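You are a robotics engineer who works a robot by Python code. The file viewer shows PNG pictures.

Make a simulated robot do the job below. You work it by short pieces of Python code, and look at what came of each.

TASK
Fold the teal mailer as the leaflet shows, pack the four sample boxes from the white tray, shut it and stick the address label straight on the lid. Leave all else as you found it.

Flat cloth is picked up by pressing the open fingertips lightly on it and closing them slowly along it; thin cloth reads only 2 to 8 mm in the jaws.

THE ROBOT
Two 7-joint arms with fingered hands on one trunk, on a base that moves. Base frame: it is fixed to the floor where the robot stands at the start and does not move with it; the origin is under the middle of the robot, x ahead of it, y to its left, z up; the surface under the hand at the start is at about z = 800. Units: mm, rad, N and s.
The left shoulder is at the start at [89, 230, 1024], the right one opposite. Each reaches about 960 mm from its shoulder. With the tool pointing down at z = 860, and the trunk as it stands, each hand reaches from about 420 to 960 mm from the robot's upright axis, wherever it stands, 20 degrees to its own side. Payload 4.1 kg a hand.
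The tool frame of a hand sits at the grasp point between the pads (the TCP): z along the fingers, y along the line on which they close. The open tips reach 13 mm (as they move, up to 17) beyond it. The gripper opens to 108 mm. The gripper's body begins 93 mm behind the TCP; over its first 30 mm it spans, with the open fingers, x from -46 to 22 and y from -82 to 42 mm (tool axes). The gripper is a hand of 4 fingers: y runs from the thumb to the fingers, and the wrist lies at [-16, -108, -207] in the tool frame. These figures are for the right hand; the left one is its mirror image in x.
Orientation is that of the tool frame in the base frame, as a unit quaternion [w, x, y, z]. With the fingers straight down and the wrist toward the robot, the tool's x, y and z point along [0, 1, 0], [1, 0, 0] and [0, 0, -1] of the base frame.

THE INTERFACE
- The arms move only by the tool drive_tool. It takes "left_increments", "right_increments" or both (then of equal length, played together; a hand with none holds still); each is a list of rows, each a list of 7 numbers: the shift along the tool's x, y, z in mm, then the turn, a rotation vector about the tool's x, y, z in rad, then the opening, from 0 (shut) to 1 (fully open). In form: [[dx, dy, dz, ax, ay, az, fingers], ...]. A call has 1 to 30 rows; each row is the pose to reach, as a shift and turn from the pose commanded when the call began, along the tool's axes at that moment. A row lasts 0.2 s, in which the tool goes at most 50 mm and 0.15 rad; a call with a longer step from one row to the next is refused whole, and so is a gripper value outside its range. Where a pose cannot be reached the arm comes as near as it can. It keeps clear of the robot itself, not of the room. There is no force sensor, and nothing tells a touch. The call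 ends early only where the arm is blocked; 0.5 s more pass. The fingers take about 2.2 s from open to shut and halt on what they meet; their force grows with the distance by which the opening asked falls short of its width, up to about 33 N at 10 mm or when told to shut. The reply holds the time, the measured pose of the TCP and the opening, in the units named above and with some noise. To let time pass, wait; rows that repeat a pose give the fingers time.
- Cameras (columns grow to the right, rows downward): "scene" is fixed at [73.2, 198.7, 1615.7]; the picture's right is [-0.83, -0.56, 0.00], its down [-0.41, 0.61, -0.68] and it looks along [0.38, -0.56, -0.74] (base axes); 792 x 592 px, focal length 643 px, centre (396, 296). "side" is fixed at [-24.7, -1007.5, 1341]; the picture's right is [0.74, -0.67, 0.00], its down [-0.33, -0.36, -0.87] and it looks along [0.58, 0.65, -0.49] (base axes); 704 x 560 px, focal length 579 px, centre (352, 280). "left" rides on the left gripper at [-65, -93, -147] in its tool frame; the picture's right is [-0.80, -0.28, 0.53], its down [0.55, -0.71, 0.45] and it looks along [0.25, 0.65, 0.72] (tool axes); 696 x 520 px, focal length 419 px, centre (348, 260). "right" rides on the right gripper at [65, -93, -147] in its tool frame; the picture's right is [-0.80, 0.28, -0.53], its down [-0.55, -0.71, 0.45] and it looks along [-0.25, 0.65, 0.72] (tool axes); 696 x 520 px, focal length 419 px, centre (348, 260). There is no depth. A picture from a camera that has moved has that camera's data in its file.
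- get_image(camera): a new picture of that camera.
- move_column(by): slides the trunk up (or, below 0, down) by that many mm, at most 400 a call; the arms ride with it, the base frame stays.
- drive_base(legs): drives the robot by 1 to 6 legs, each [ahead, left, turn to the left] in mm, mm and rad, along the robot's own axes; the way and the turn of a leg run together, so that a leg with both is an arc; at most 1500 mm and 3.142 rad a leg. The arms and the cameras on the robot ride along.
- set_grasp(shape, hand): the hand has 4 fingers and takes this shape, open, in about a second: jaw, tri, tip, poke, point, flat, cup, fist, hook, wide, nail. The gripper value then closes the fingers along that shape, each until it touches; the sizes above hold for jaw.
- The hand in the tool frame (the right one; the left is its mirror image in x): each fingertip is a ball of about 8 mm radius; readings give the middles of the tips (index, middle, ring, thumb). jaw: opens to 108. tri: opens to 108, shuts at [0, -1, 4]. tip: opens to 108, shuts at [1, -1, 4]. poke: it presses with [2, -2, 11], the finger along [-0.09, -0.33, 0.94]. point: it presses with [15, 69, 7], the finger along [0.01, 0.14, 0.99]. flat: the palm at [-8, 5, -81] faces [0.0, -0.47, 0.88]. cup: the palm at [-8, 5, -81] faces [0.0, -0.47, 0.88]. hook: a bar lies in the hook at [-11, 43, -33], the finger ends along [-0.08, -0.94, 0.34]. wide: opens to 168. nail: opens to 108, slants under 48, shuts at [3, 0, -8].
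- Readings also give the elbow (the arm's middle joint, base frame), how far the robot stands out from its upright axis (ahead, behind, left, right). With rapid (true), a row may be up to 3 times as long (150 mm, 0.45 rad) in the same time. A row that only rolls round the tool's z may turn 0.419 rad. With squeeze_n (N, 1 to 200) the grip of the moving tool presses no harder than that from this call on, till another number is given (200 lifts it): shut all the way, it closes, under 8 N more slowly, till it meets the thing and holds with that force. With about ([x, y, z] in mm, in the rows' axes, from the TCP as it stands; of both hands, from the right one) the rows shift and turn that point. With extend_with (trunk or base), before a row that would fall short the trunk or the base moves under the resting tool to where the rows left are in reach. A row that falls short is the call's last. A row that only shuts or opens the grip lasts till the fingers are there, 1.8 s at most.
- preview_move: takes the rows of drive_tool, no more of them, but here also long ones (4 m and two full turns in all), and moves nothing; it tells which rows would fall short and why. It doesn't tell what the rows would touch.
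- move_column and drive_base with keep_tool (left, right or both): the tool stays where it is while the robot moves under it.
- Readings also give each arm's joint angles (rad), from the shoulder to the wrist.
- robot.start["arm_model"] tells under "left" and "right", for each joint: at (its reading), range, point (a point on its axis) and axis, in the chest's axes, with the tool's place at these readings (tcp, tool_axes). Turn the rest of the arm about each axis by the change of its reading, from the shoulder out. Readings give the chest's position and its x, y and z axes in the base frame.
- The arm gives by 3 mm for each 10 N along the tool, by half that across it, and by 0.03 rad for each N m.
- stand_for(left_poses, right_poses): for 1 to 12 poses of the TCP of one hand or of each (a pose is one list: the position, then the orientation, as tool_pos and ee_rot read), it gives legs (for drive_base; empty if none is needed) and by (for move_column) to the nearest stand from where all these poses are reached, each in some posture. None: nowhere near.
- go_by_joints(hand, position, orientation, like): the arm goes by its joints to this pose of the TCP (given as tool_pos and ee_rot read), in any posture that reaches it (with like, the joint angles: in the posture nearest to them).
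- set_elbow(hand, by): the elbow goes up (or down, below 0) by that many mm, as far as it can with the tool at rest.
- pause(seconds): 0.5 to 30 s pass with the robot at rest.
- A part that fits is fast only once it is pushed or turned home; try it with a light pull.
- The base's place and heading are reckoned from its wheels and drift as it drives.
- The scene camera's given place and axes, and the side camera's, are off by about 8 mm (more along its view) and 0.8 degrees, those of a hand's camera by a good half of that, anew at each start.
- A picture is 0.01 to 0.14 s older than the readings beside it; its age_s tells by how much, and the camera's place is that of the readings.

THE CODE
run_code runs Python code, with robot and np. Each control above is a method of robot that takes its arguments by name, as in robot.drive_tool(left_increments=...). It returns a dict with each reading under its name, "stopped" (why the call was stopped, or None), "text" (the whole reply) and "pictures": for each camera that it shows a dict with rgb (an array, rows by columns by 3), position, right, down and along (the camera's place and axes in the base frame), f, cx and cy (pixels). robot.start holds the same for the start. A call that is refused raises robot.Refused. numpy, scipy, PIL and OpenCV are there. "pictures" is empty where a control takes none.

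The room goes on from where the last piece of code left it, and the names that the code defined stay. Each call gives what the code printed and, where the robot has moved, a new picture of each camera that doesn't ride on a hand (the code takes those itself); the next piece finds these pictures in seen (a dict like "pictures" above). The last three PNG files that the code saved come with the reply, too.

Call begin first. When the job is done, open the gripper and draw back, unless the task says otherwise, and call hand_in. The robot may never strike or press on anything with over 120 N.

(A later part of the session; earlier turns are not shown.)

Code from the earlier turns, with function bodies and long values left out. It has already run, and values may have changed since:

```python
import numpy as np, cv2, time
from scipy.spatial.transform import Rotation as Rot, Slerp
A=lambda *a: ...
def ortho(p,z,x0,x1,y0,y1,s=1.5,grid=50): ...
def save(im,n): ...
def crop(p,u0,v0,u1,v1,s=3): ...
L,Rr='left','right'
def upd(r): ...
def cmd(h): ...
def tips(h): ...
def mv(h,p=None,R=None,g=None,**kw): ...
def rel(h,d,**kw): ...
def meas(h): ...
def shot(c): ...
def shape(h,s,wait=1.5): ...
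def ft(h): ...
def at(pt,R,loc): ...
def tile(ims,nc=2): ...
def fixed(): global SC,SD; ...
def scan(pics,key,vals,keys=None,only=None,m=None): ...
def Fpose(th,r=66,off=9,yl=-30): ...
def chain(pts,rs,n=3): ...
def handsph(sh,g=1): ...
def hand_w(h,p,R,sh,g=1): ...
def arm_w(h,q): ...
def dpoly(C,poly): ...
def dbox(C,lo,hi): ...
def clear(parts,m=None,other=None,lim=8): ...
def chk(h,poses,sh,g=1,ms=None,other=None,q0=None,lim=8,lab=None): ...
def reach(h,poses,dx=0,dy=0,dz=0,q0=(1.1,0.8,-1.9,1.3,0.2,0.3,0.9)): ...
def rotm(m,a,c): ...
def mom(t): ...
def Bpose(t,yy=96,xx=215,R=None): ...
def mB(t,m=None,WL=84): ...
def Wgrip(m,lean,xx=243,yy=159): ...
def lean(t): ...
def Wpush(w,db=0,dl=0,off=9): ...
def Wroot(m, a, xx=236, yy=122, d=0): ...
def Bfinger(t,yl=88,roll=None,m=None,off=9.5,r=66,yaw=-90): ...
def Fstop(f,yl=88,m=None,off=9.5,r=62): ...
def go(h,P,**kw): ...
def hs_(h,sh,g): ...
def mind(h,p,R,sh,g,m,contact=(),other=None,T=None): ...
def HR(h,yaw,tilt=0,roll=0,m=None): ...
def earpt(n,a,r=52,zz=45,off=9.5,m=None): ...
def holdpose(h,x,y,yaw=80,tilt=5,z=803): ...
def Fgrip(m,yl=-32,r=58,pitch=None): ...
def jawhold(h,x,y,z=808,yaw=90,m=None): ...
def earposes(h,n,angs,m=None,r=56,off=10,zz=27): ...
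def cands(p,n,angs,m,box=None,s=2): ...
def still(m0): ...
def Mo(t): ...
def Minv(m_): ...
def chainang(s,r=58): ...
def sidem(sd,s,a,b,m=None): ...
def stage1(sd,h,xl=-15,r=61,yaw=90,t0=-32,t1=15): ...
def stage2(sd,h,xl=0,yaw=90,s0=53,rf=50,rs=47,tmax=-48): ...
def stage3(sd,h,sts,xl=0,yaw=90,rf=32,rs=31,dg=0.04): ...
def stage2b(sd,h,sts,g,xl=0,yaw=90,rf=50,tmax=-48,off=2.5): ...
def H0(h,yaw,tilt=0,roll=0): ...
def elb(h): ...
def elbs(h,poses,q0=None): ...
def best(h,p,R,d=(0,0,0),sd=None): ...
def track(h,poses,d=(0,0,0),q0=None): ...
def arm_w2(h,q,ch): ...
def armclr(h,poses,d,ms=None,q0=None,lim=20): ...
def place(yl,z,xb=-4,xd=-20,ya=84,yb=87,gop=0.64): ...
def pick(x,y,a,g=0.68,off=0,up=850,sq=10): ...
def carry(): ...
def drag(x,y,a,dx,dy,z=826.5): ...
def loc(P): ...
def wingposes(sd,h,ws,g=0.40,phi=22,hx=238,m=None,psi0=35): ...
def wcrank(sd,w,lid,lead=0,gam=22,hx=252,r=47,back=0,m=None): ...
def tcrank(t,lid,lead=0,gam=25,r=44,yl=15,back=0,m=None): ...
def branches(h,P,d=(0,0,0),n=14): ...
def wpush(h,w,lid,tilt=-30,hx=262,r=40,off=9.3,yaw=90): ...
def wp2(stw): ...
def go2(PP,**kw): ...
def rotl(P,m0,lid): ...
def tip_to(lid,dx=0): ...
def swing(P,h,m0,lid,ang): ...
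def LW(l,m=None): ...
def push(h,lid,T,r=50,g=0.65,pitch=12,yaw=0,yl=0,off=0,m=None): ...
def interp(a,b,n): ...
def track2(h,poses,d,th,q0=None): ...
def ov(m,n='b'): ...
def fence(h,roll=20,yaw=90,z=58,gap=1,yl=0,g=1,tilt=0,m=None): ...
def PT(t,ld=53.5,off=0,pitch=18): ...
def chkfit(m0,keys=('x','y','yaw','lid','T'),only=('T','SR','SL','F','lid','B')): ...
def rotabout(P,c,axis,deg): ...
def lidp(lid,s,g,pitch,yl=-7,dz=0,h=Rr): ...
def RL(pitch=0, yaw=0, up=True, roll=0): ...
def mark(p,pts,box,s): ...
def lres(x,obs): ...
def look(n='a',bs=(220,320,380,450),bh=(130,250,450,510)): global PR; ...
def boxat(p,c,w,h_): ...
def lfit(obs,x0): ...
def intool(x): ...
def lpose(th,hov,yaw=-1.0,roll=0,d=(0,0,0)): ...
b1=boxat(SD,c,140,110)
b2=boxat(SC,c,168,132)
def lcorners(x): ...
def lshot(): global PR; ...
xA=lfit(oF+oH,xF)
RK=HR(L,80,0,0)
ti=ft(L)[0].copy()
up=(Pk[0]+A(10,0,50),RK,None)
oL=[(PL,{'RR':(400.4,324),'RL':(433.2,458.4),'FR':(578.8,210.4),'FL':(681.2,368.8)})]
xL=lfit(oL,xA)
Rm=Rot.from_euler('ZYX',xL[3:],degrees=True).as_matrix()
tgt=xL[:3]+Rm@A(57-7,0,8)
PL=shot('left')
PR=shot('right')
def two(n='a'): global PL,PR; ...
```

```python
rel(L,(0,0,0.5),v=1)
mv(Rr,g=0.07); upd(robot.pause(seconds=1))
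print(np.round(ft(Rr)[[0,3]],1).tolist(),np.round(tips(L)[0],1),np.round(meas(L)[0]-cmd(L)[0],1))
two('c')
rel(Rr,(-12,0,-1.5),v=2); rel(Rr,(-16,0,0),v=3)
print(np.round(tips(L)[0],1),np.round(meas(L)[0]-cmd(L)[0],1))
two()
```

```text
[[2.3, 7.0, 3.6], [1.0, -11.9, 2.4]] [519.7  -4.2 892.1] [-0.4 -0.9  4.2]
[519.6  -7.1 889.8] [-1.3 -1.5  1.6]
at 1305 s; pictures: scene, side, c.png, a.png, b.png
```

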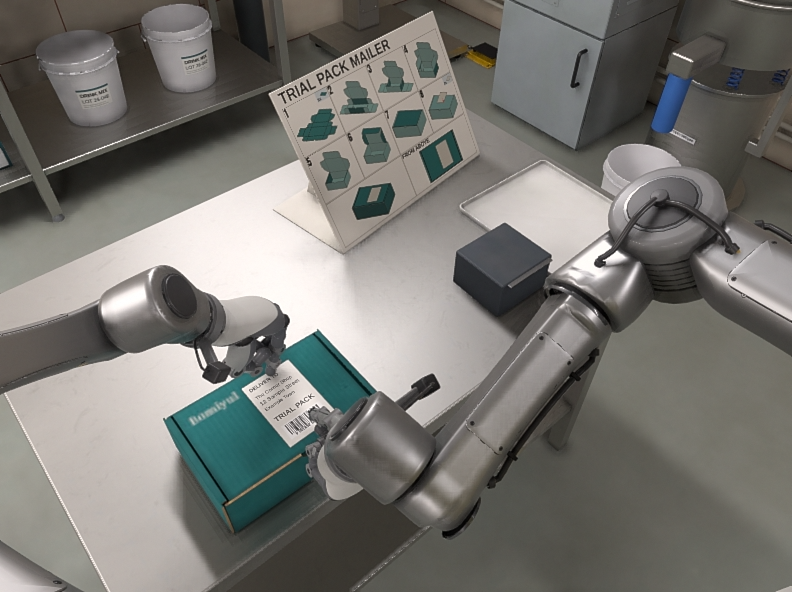

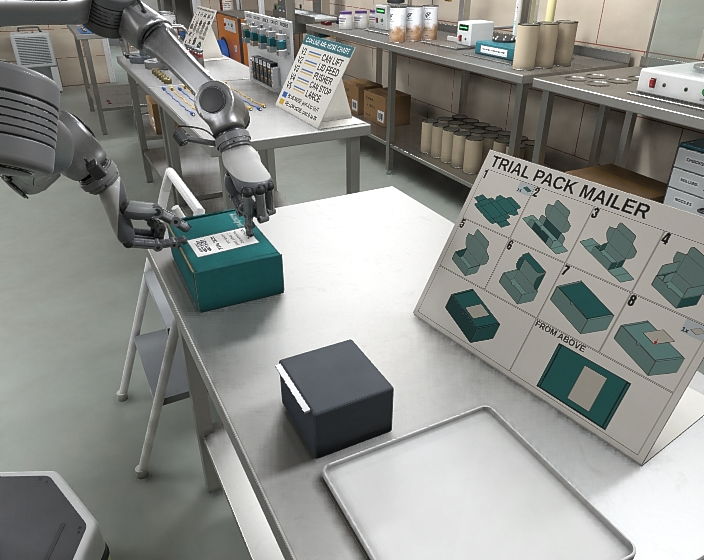

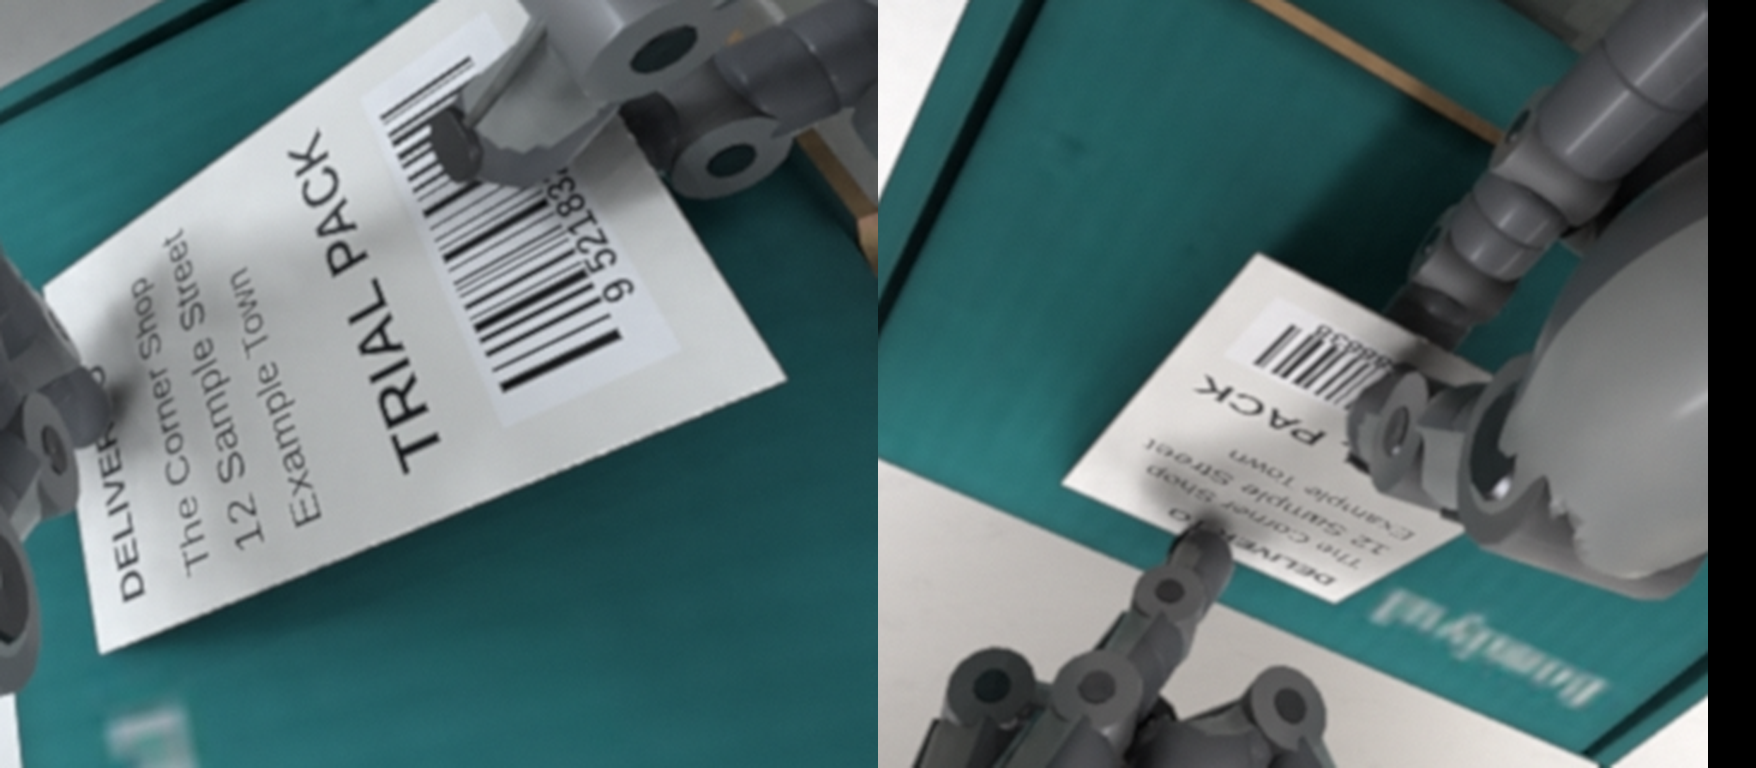

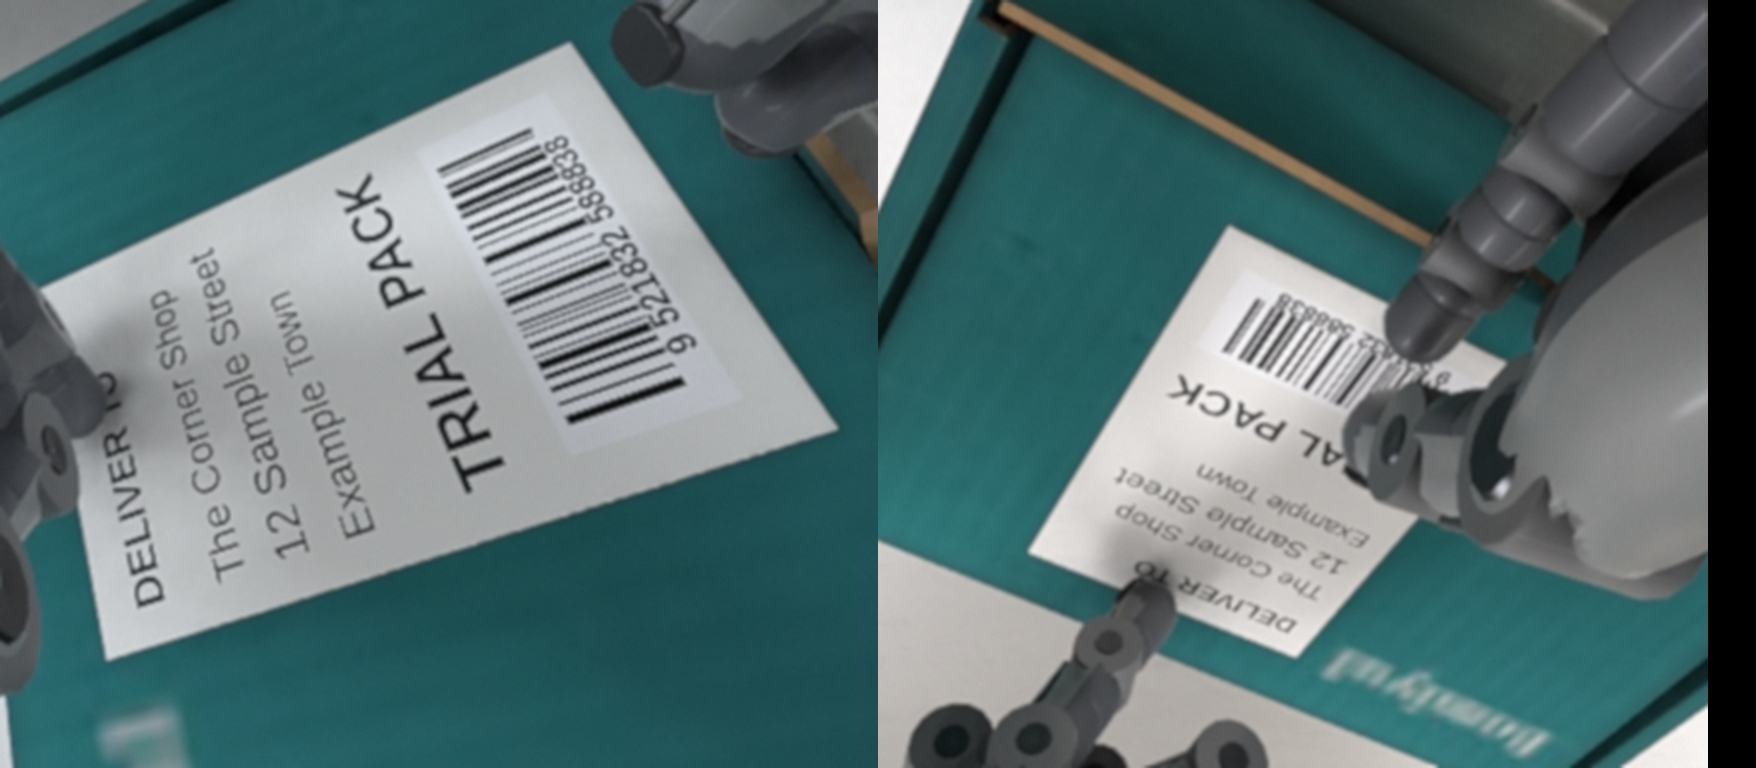

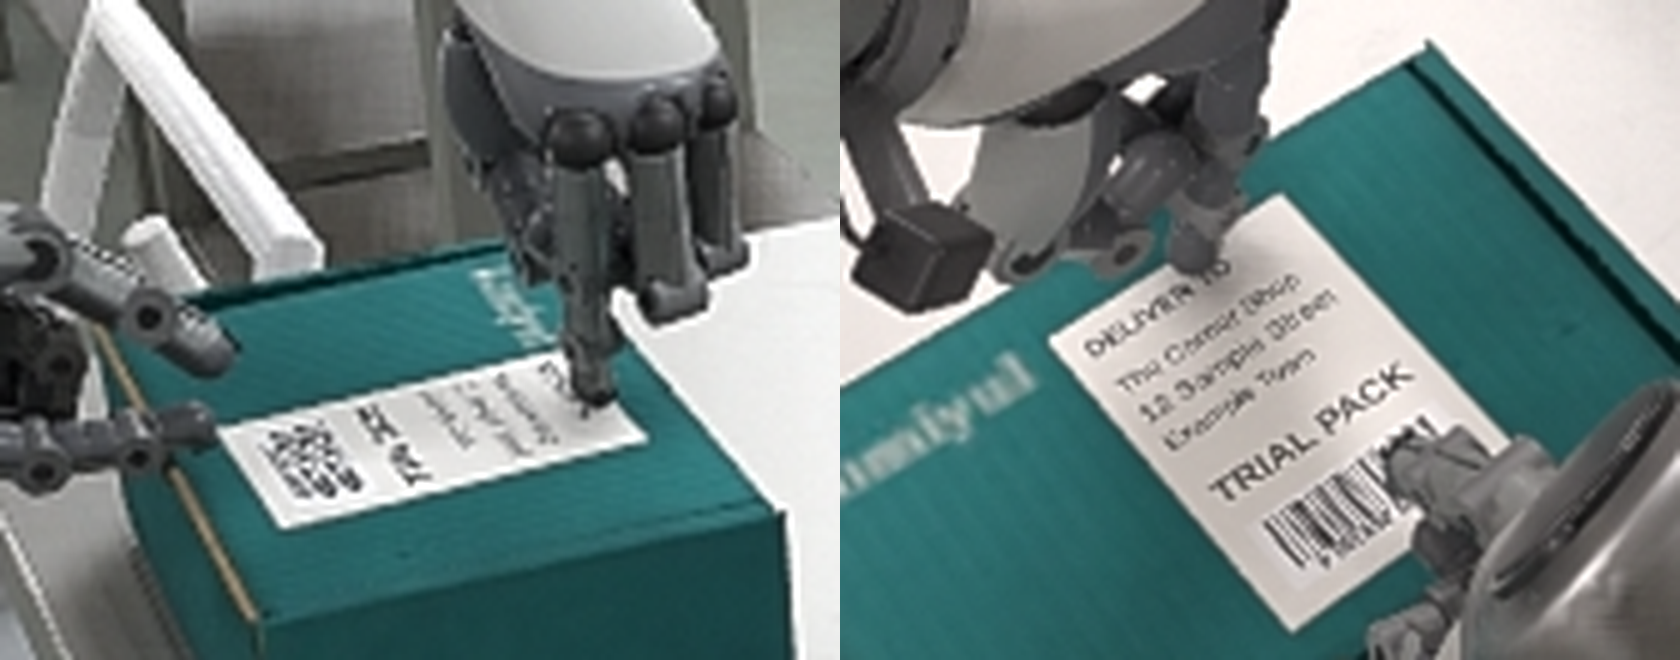

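```python
rel(Rr,(-30,0,30),v=10); go(Rr,[(A(330,-200,1010),RL(18),0.3)],v=25)
fixed()
save(ortho(SC,879,370,570,-130,170,4,20),'a')
```

```text
at 1310 s; pictures: scene, side, a.png
```

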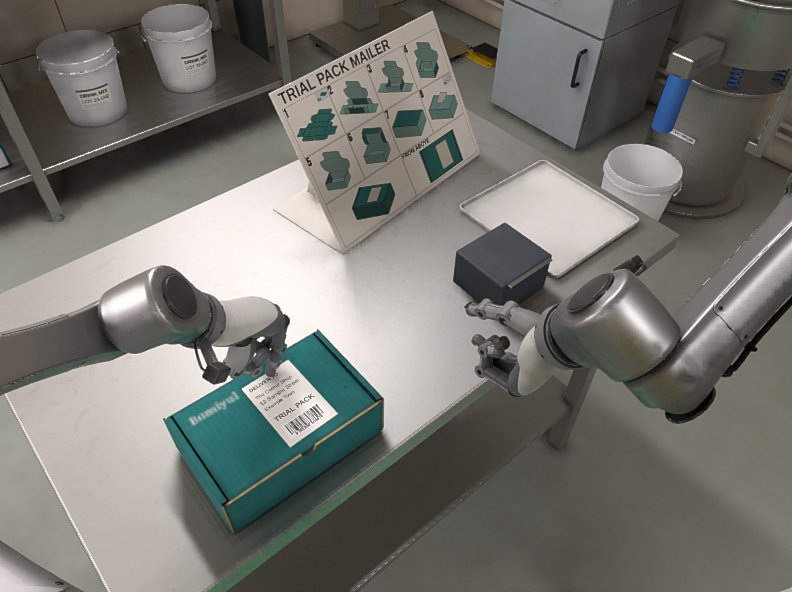

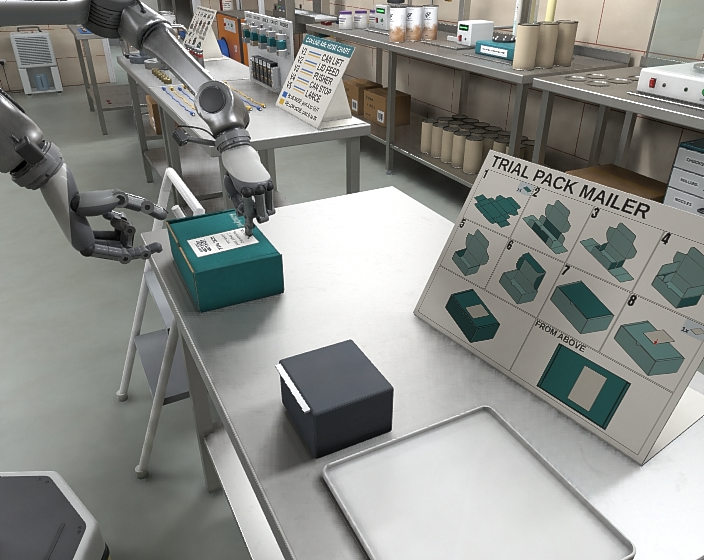

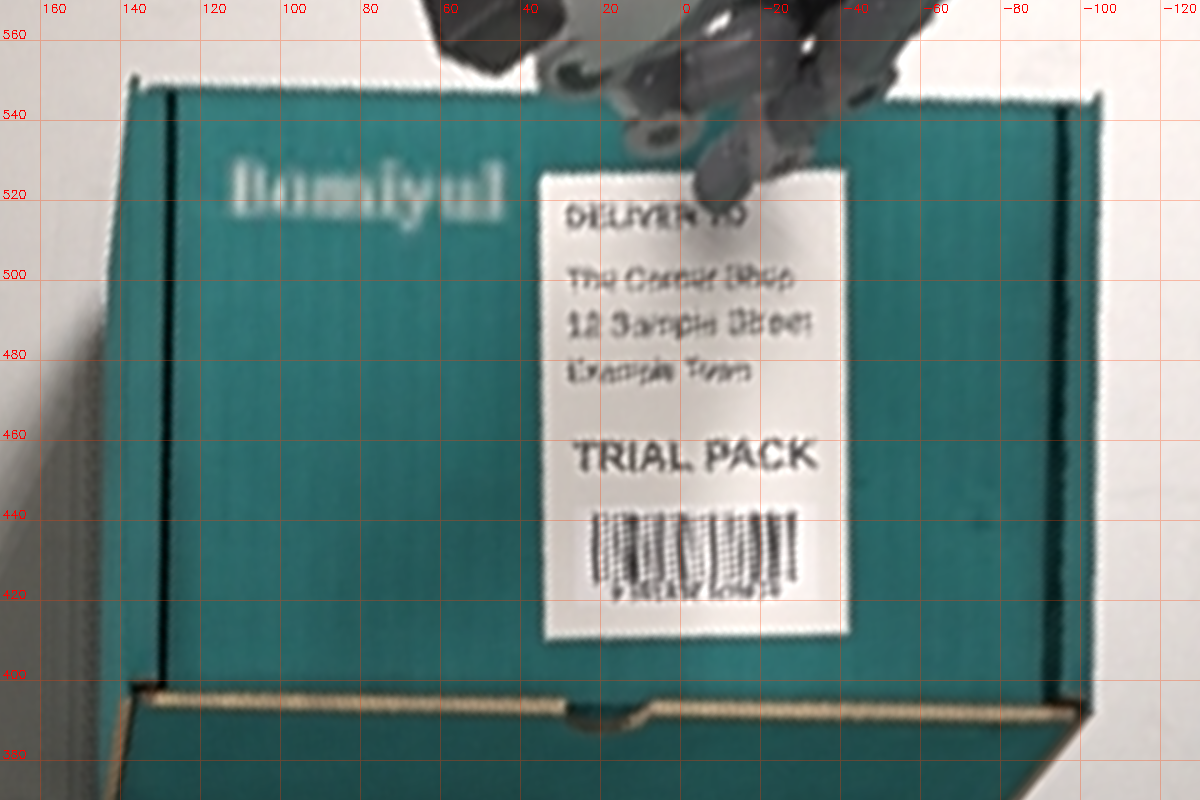

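```python
go(Rr,[(A(330,-300,1070),RL(18),None)],v=25)
shape(Rr,'poke'); tr=ft(Rr)[0].copy(); print(tr)
RP=HR(Rr,65,0,-15)
Pq=(at(A(425,-5,888),RP,tr),RP,None)
print(branches(Rr,[(A(370,-250,1040),RP),(Pq[0]+A(0,0,40),RP),Pq],n=20))
oth=hand_w(L,*meas(L)[:2],'poke',1)
print(chk(Rr,[(Pq[0]+A(-10,-60,60),RP,None),(Pq[0]+A(0,0,30),RP,None),Pq],'poke',1,other=oth,lim=40,q0=A([0.8,0.6,-1.2,1.6,-0.4,-0.3,1.3])))
```

```text
[2.4 0.3 3.7]
[(np.float64(0.49), [0.9, 0.6, -0.6, 2.0, 1.2, -1.4, -0.4], [0.8, 0.1, -1.0, 1.7, 0.7, -1.2, -0.2]), (np.float64(0.48), [0.9, 0.7, -0.7, 2.0, 1.3, -1.3, -0.4], [0.9, 0.2, -1.1, 1.7, 0.7, -1.1, -0.1]), (np.float64(0.48), [0.9, 0.6, -0.6, 2.0, 1.2, -1.4, -0.4], [0.9, 0.1, -1.1, 1.7, 0.7, -1.2, -0.2])]
0 ik0 mg0.44 
1 ik0 mg0.47 palm/o:cam:32 i/lid:32 palm/o:palm:33 r/o:t:33 r/o:palm:35 palm/o:t:36 m/o:cam:40
2 ik0 mg0.47 i/lid:2 i/T:22 i/F:27 t/F:27 t/lid:28 t/T:29 palm/o:t:31 palm/o:palm:34 r/o:t:34
[ 1.7  0.3 -2.1  1.6  0.4 -0.3  1.1]
at 1315 s; pictures: scene, side
```

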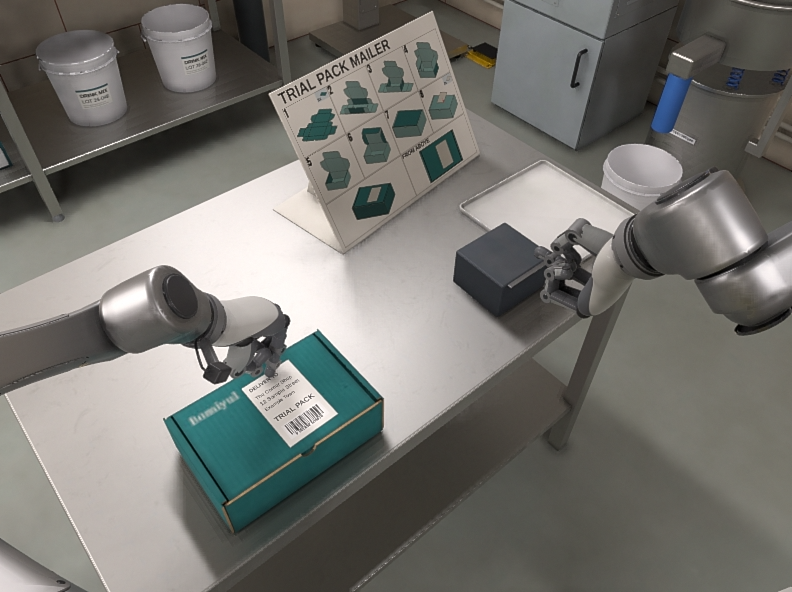

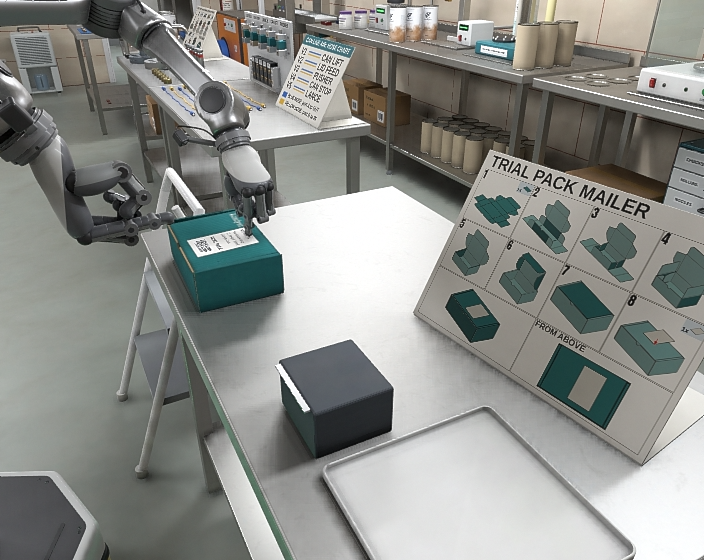

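```python
tg=(A(370,-280,1050),RP,None)
print(track(Rr,interp(cmd(Rr)[:2],tg,8)+[(Pq[0]+A(-10,-60,60),RP,None),Pq]))
go(Rr,[tg],v=30)
go(Rr,[(Pq[0]+A(-15,-70,60),RP,None),(Pq[0]+A(0,0,20),RP,None)],v=20)
go(Rr,[(Pq[0]+A(0,0,5),RP,None)],v=4); print(np.round(tips(Rr)[0],1),np.round(meas(Rr)[0]-cmd(Rr)[0],1))
for dz in (2,1,0,-1,-2,-3):
    go(Rr,[(Pq[0]+A(0,0,dz),RP,None)],v=2); e=meas(Rr)[0]-cmd(Rr)[0]
    print(dz,np.round(tips(Rr)[0],1),np.round(e,1))
    if e[2]>1.0: break
PL=shot('left'); PL0=PL; fixed(); save(crop(PL,330,180,696,500,3),'a')
```

```text
(['0.12', '0.16', '0.22', '0.28', '0.34', '0.40', '0.45', '0.48', '0.65', '0.72'], array([ 1.3,  0.3, -1.6,  1.7,  0.8, -0.7,  0.3]))
[425.4  -5.  893.3] [0.5 0.  0.3]
2 [424.4  -4.3 889.7] [-0.5  0.7 -0.3]
1 [424.9  -6.5 888.3] [-0.  -1.5 -0.7]
0 [425.8  -6.6 888.4] [ 0.8 -1.6  0.4]
-1 [425.1  -5.  887.7] [0.2 0.  0.7]
-2 [425.3  -4.4 886.5] [1.2 1.3 0.4]
-3 [423.6  -4.8 886.3] [-0.5  0.5  1.4]
at 1330 s; pictures: scene, side, a.png
```

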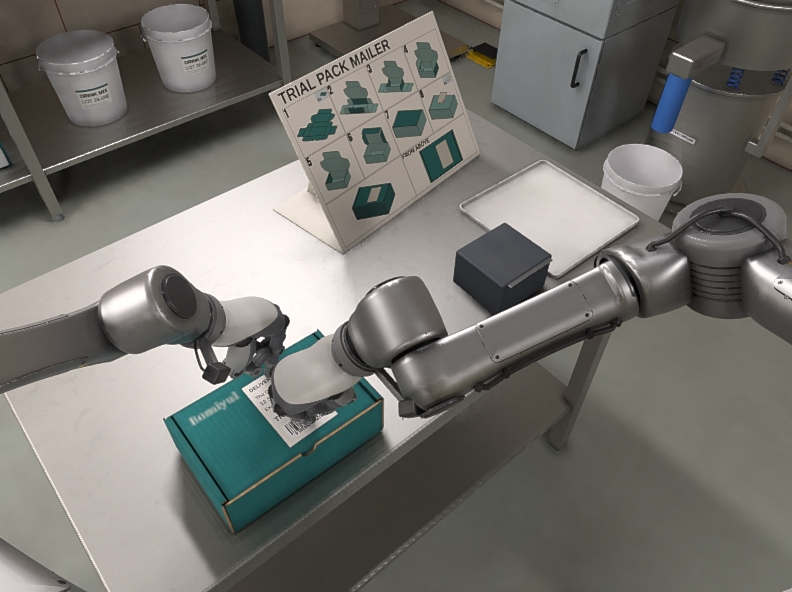

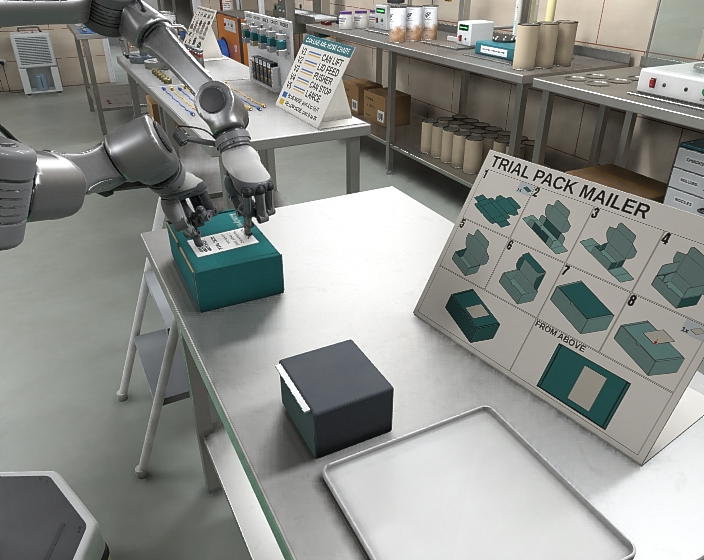

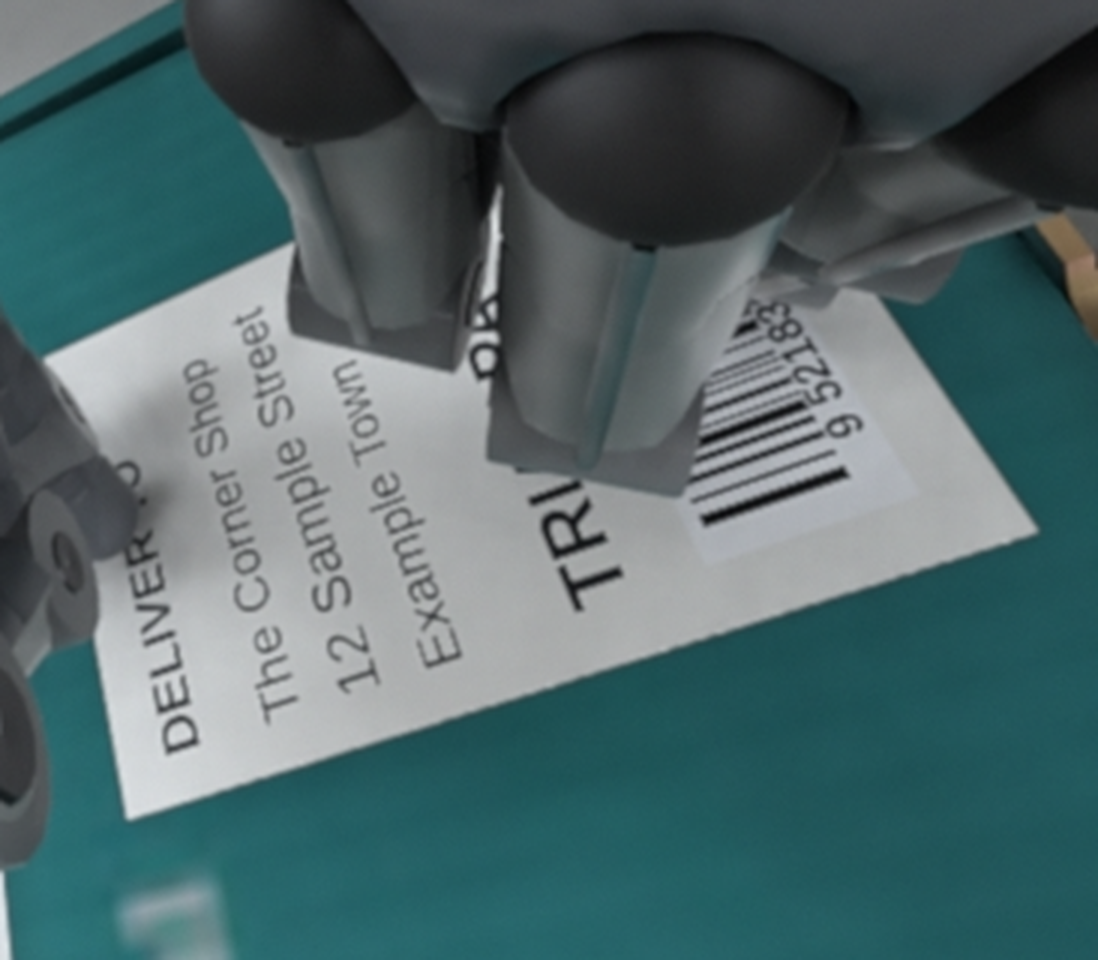

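```python
rel(Rr,(0,4,0),v=1)
print(np.round(tips(Rr)[0],1),np.round(meas(Rr)[0]-cmd(Rr)[0],1),np.round(ft(Rr)[0],1))
PL=shot('left'); fixed(); save(crop(PL,330,180,696,500,3),'a'); save(ortho(SC,879,370,570,-130,170,4,20),'b')
```

```text
[424.7  -1.4 887.5] [-0.5 -0.1  1.3] [1.8 0.1 2.6]
at 1331 s; pictures: scene, side, a.png, b.png
```

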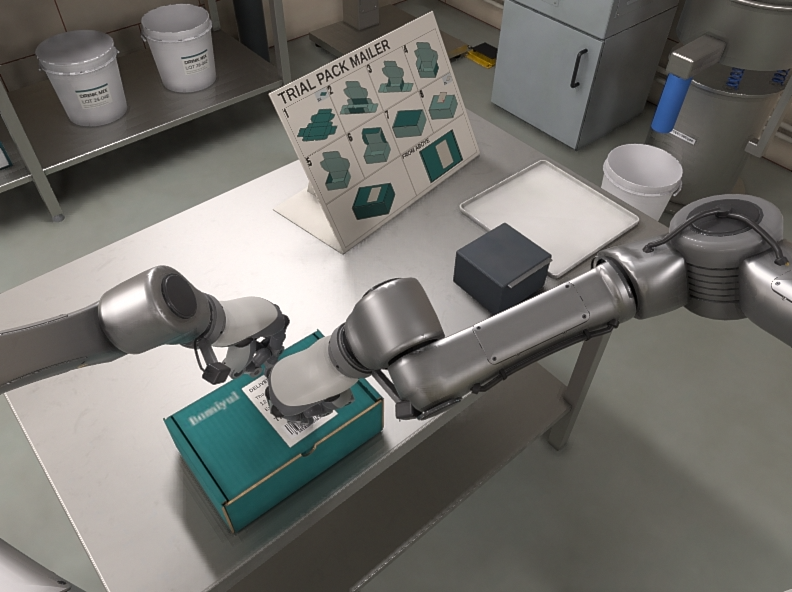

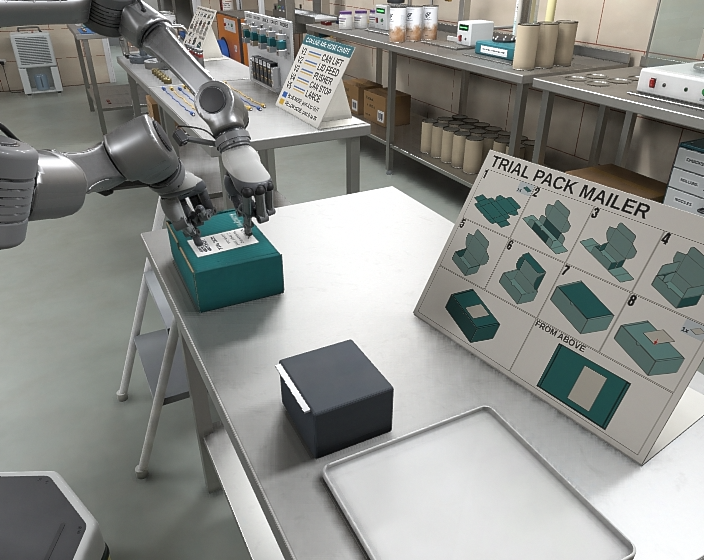

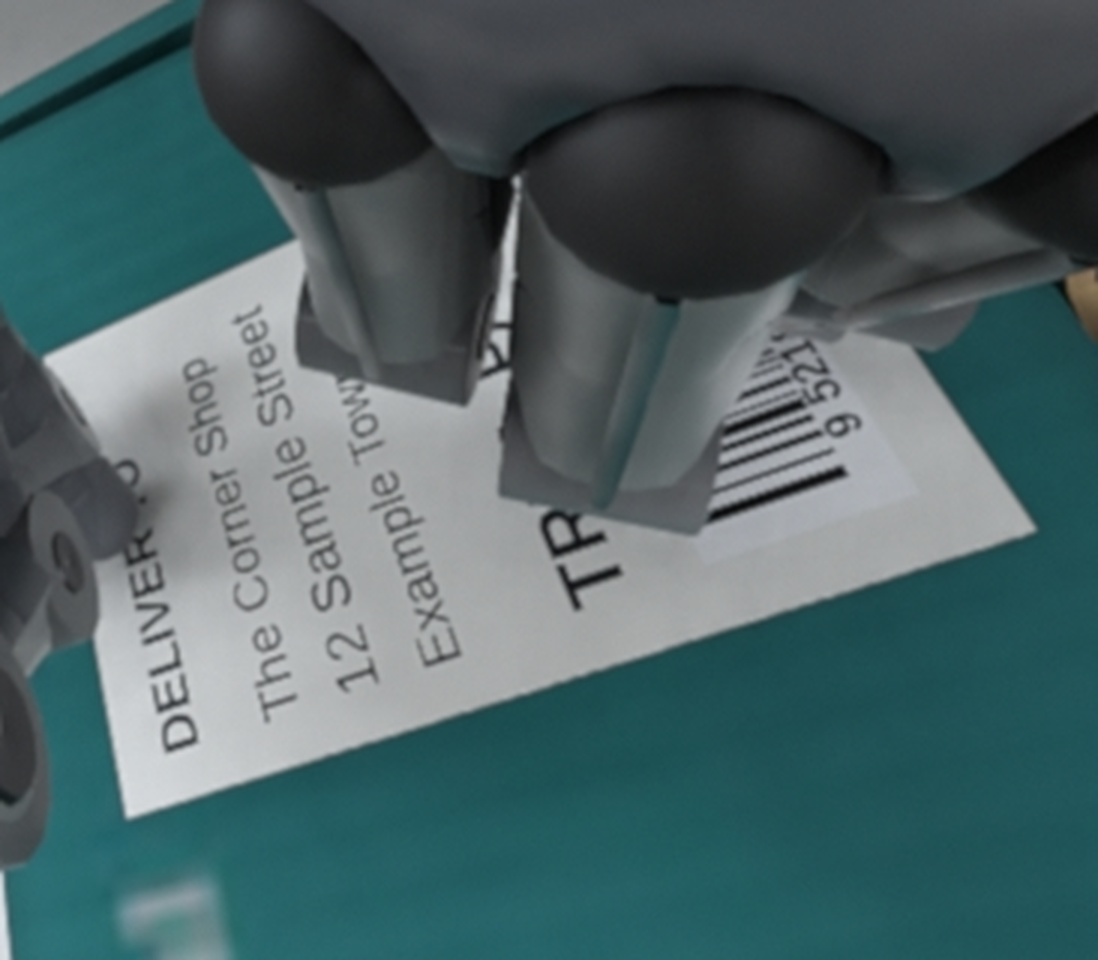

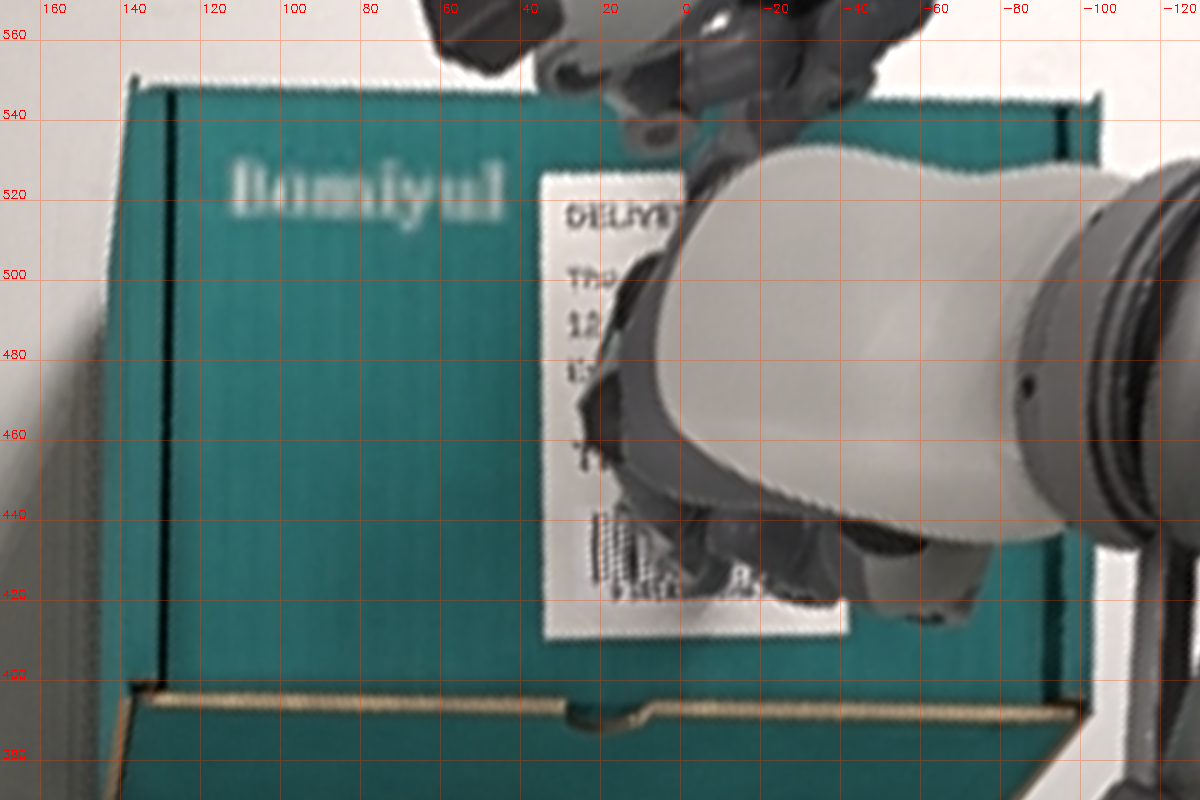

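```python
rel(Rr,(0,0,12),v=4)
RP2=HR(Rr,65,-32,-15)
Pq2=(at(A(425,-6,888),RP2,tr),RP2,None)
print(chk(Rr,[(Pq2[0]+A(0,0,10),RP2,None),Pq2],'poke',1,other=oth,lim=30))
go(Rr,[(Pq2[0]+A(0,0,10),RP2,None)],v=10)
go(Rr,[(Pq2[0]+A(0,0,2),RP2,None)],v=3)
for dz in (0,-1,-2,-3,-4):
    go(Rr,[(Pq2[0]+A(0,0,dz),RP2,None)],v=2); e=meas(Rr)[0]-cmd(Rr)[0]
    print(dz,np.round(tips(Rr)[0],1),np.round(e,1))
    if e[2]>1.3: break
PL=shot('left'); i1=crop(PL,330,180,696,500,2.3)
rel(Rr,(0,4,0),v=1)
print(np.round(tips(Rr)[0],1),np.round(meas(Rr)[0]-cmd(Rr)[0],1),np.round(ft(Rr)[0],1))
PL=shot('left'); fixed(); save(tile([i1,crop(PL,330,180,696,500,2.3)]),'a'); save(ortho(SC,879,370,570,-130,170,4,20),'b')
```

```text
0 ik0 mg0.80 i/lid:13 t/F:21 t/lid:23 t/T:23 i/T:28
1 ik0 mg0.82 i/lid:3 t/F:11 t/lid:13 t/T:13 i/T:23 i/F:27
[ 0.9  0.4 -1.4  1.7  0.5 -0.2  0.3]
0 [423.7  -6.  888. ] [-0.2  0.   0. ]
-1 [424.4  -6.2 886.3] [ 0.4 -0.1 -0.7]
-2 [423.6  -5.6 886.5] [-0.3  0.4  0.5]
-3 [423.7  -5.7 886.4] [-0.3  0.3  1.4]
[424.5  -1.6 885.6] [0.5 0.5 0.6] [ 3.2 -0.1  3.2]
at 1339 s; pictures: scene, side, a.png, b.png
```

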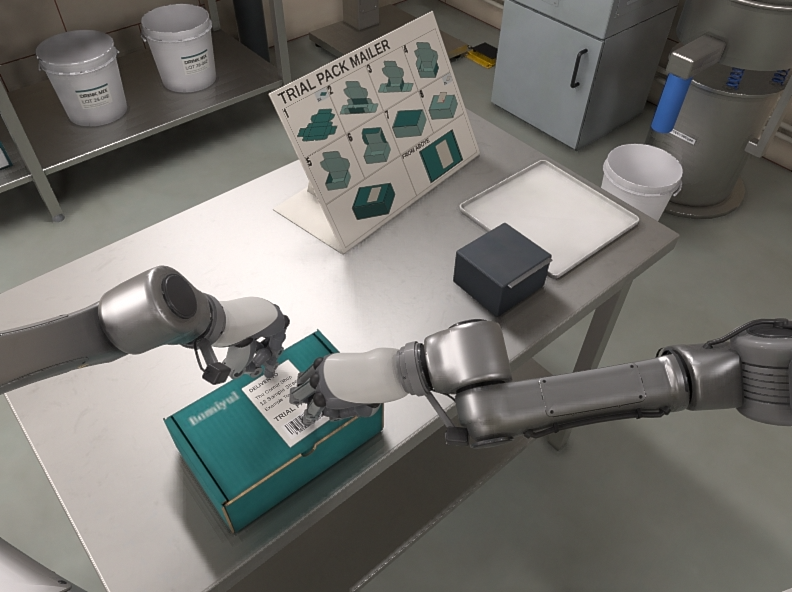

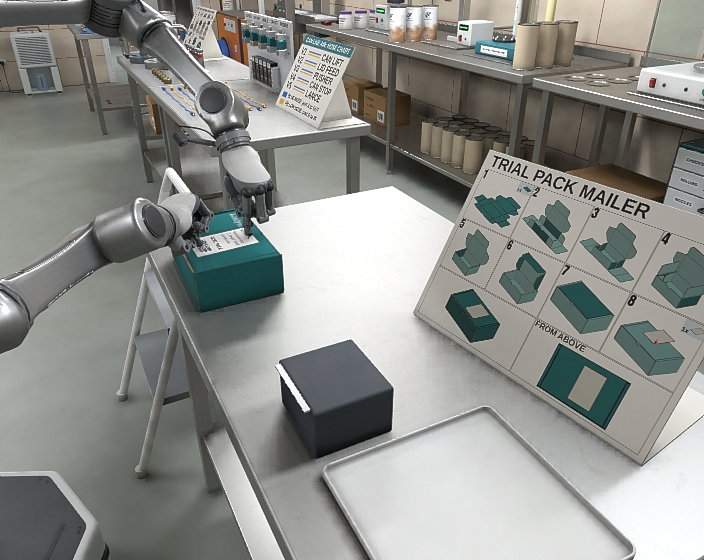

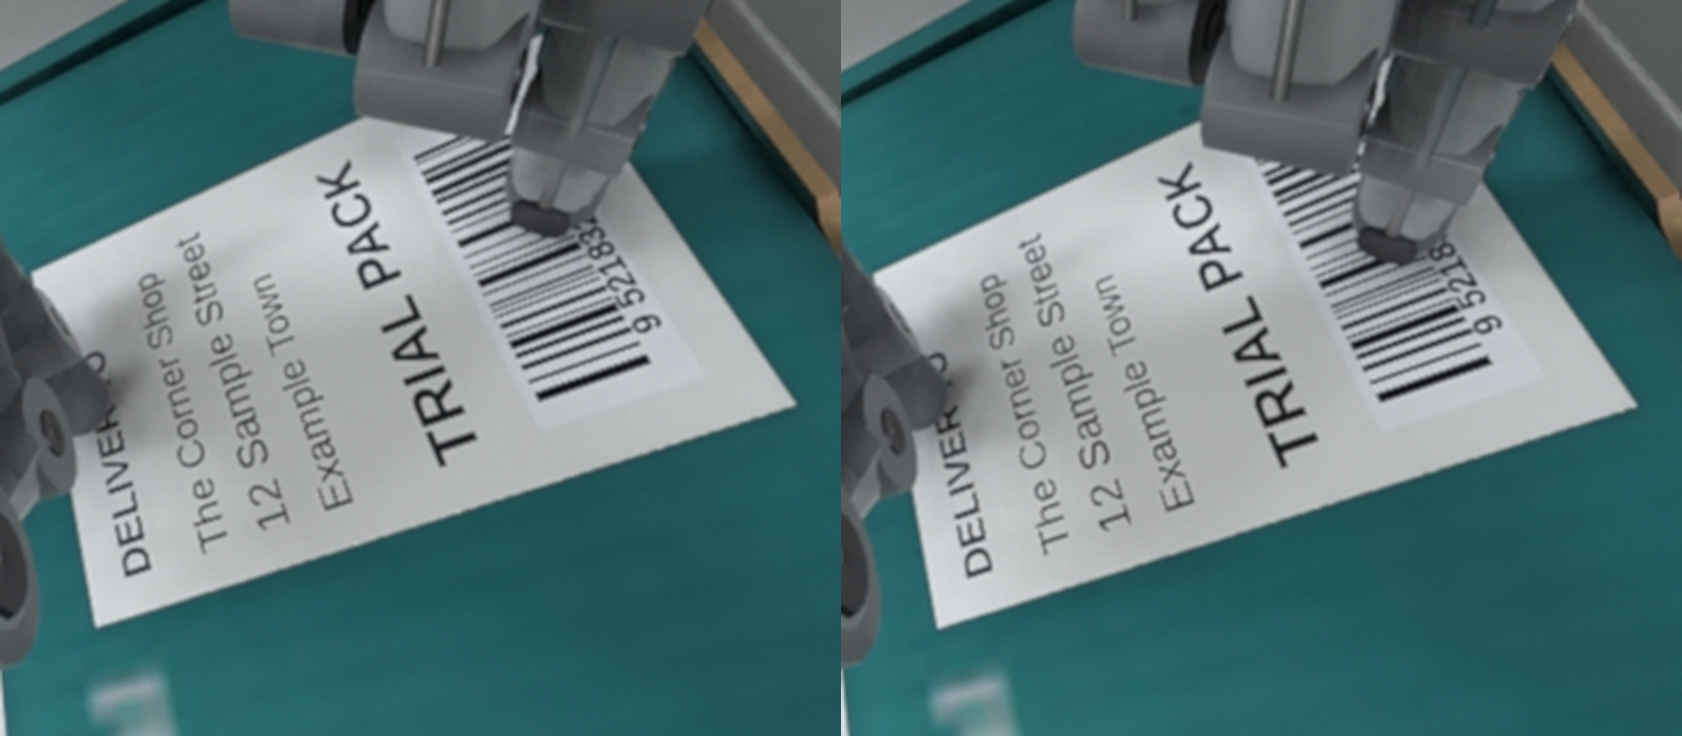

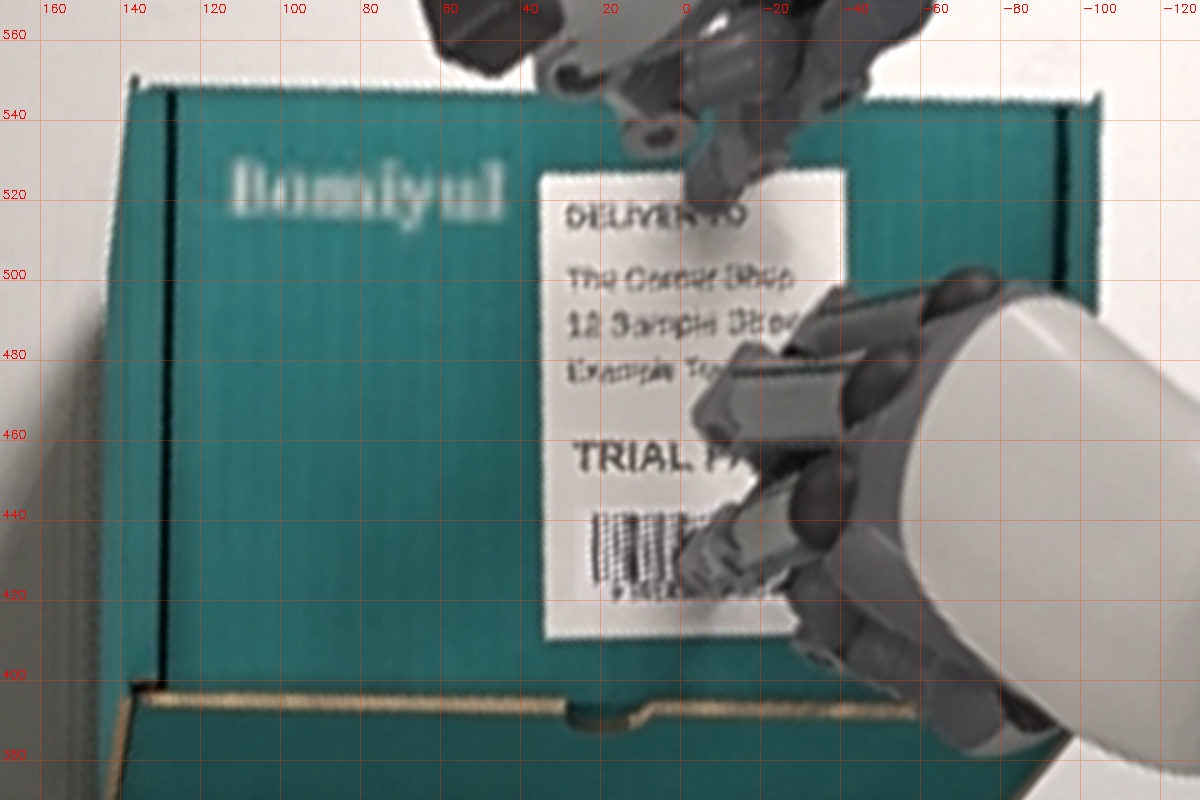

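```python
rel(Rr,(0,0,15),v=4)
rel(L,(0,0,15),v=4); go(L,[(cmd(L)[0]+A(10,40,60),RK,None),(A(470,260,1060),RK,None)],v=25)
RP3=HR(Rr,65,-10,0)
def zc(x): return 886.3+(x-425)*0.033
pts=[(468.5,-3.5),(468,23),(468,-30),(424,-30),(424,-4),(423,22),(512,23),(513,-3),(513,-29)]
print(track(Rr,[(at(A(x,y,zc(x)),RP3,tr),RP3) for x,y in pts]))
for x,y in pts:
    f=lambda dz:(at(A(x,y,zc(x)+dz),RP3,tr),RP3,None)
    go(Rr,[f(12)],v=15); go(Rr,[f(2)],v=5); go(Rr,[f(-4.2)],v=2); upd(robot.pause(seconds=1.0))
    print((x,y),np.round(tips(Rr)[0],1),np.round(meas(Rr)[0]-cmd(Rr)[0],1))
    go(Rr,[f(12)],v=6)
rel(Rr,(0,0,40),v=15)
PR=shot('right'); save(crop(PR,0,0,696,520,2),'a')
```

```text
(['0.67', '0.62', '0.72', '0.64', '0.53', '0.45', '0.52', '0.57', '0.61'], array([ 1.4,  0.2, -1.5,  1.1,  2. , -0.6, -0.7]))
(468.5, -3.5) [467.4  -3.5 886.2] [-0.5 -0.1  2.5]
(468, 23) [467.7  21.8 887.1] [-0.6 -1.   3. ]
(468, -30) [469.2 -30.6 887.7] [0.5 0.2 3. ]
(424, -30) [423.3 -30.  886.8] [-0.8 -0.5  3.5]
(424, -4) [424.8  -3.2 885.6] [0.4 0.  2.6]
(423, 22) [420.5  22.7 885.8] [-1.4  0.8  3. ]
(512, 23) [512.5  23.7 887.4] [-0.2  1.   2.3]
(513, -3) [510.7  -4.6 887.8] [-0.3  0.5  2.3]
(513, -29) [512.8 -28.9 888.8] [-0.3 -0.5  3.7]
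at 1392 s; pictures: scene, side, a.png
```

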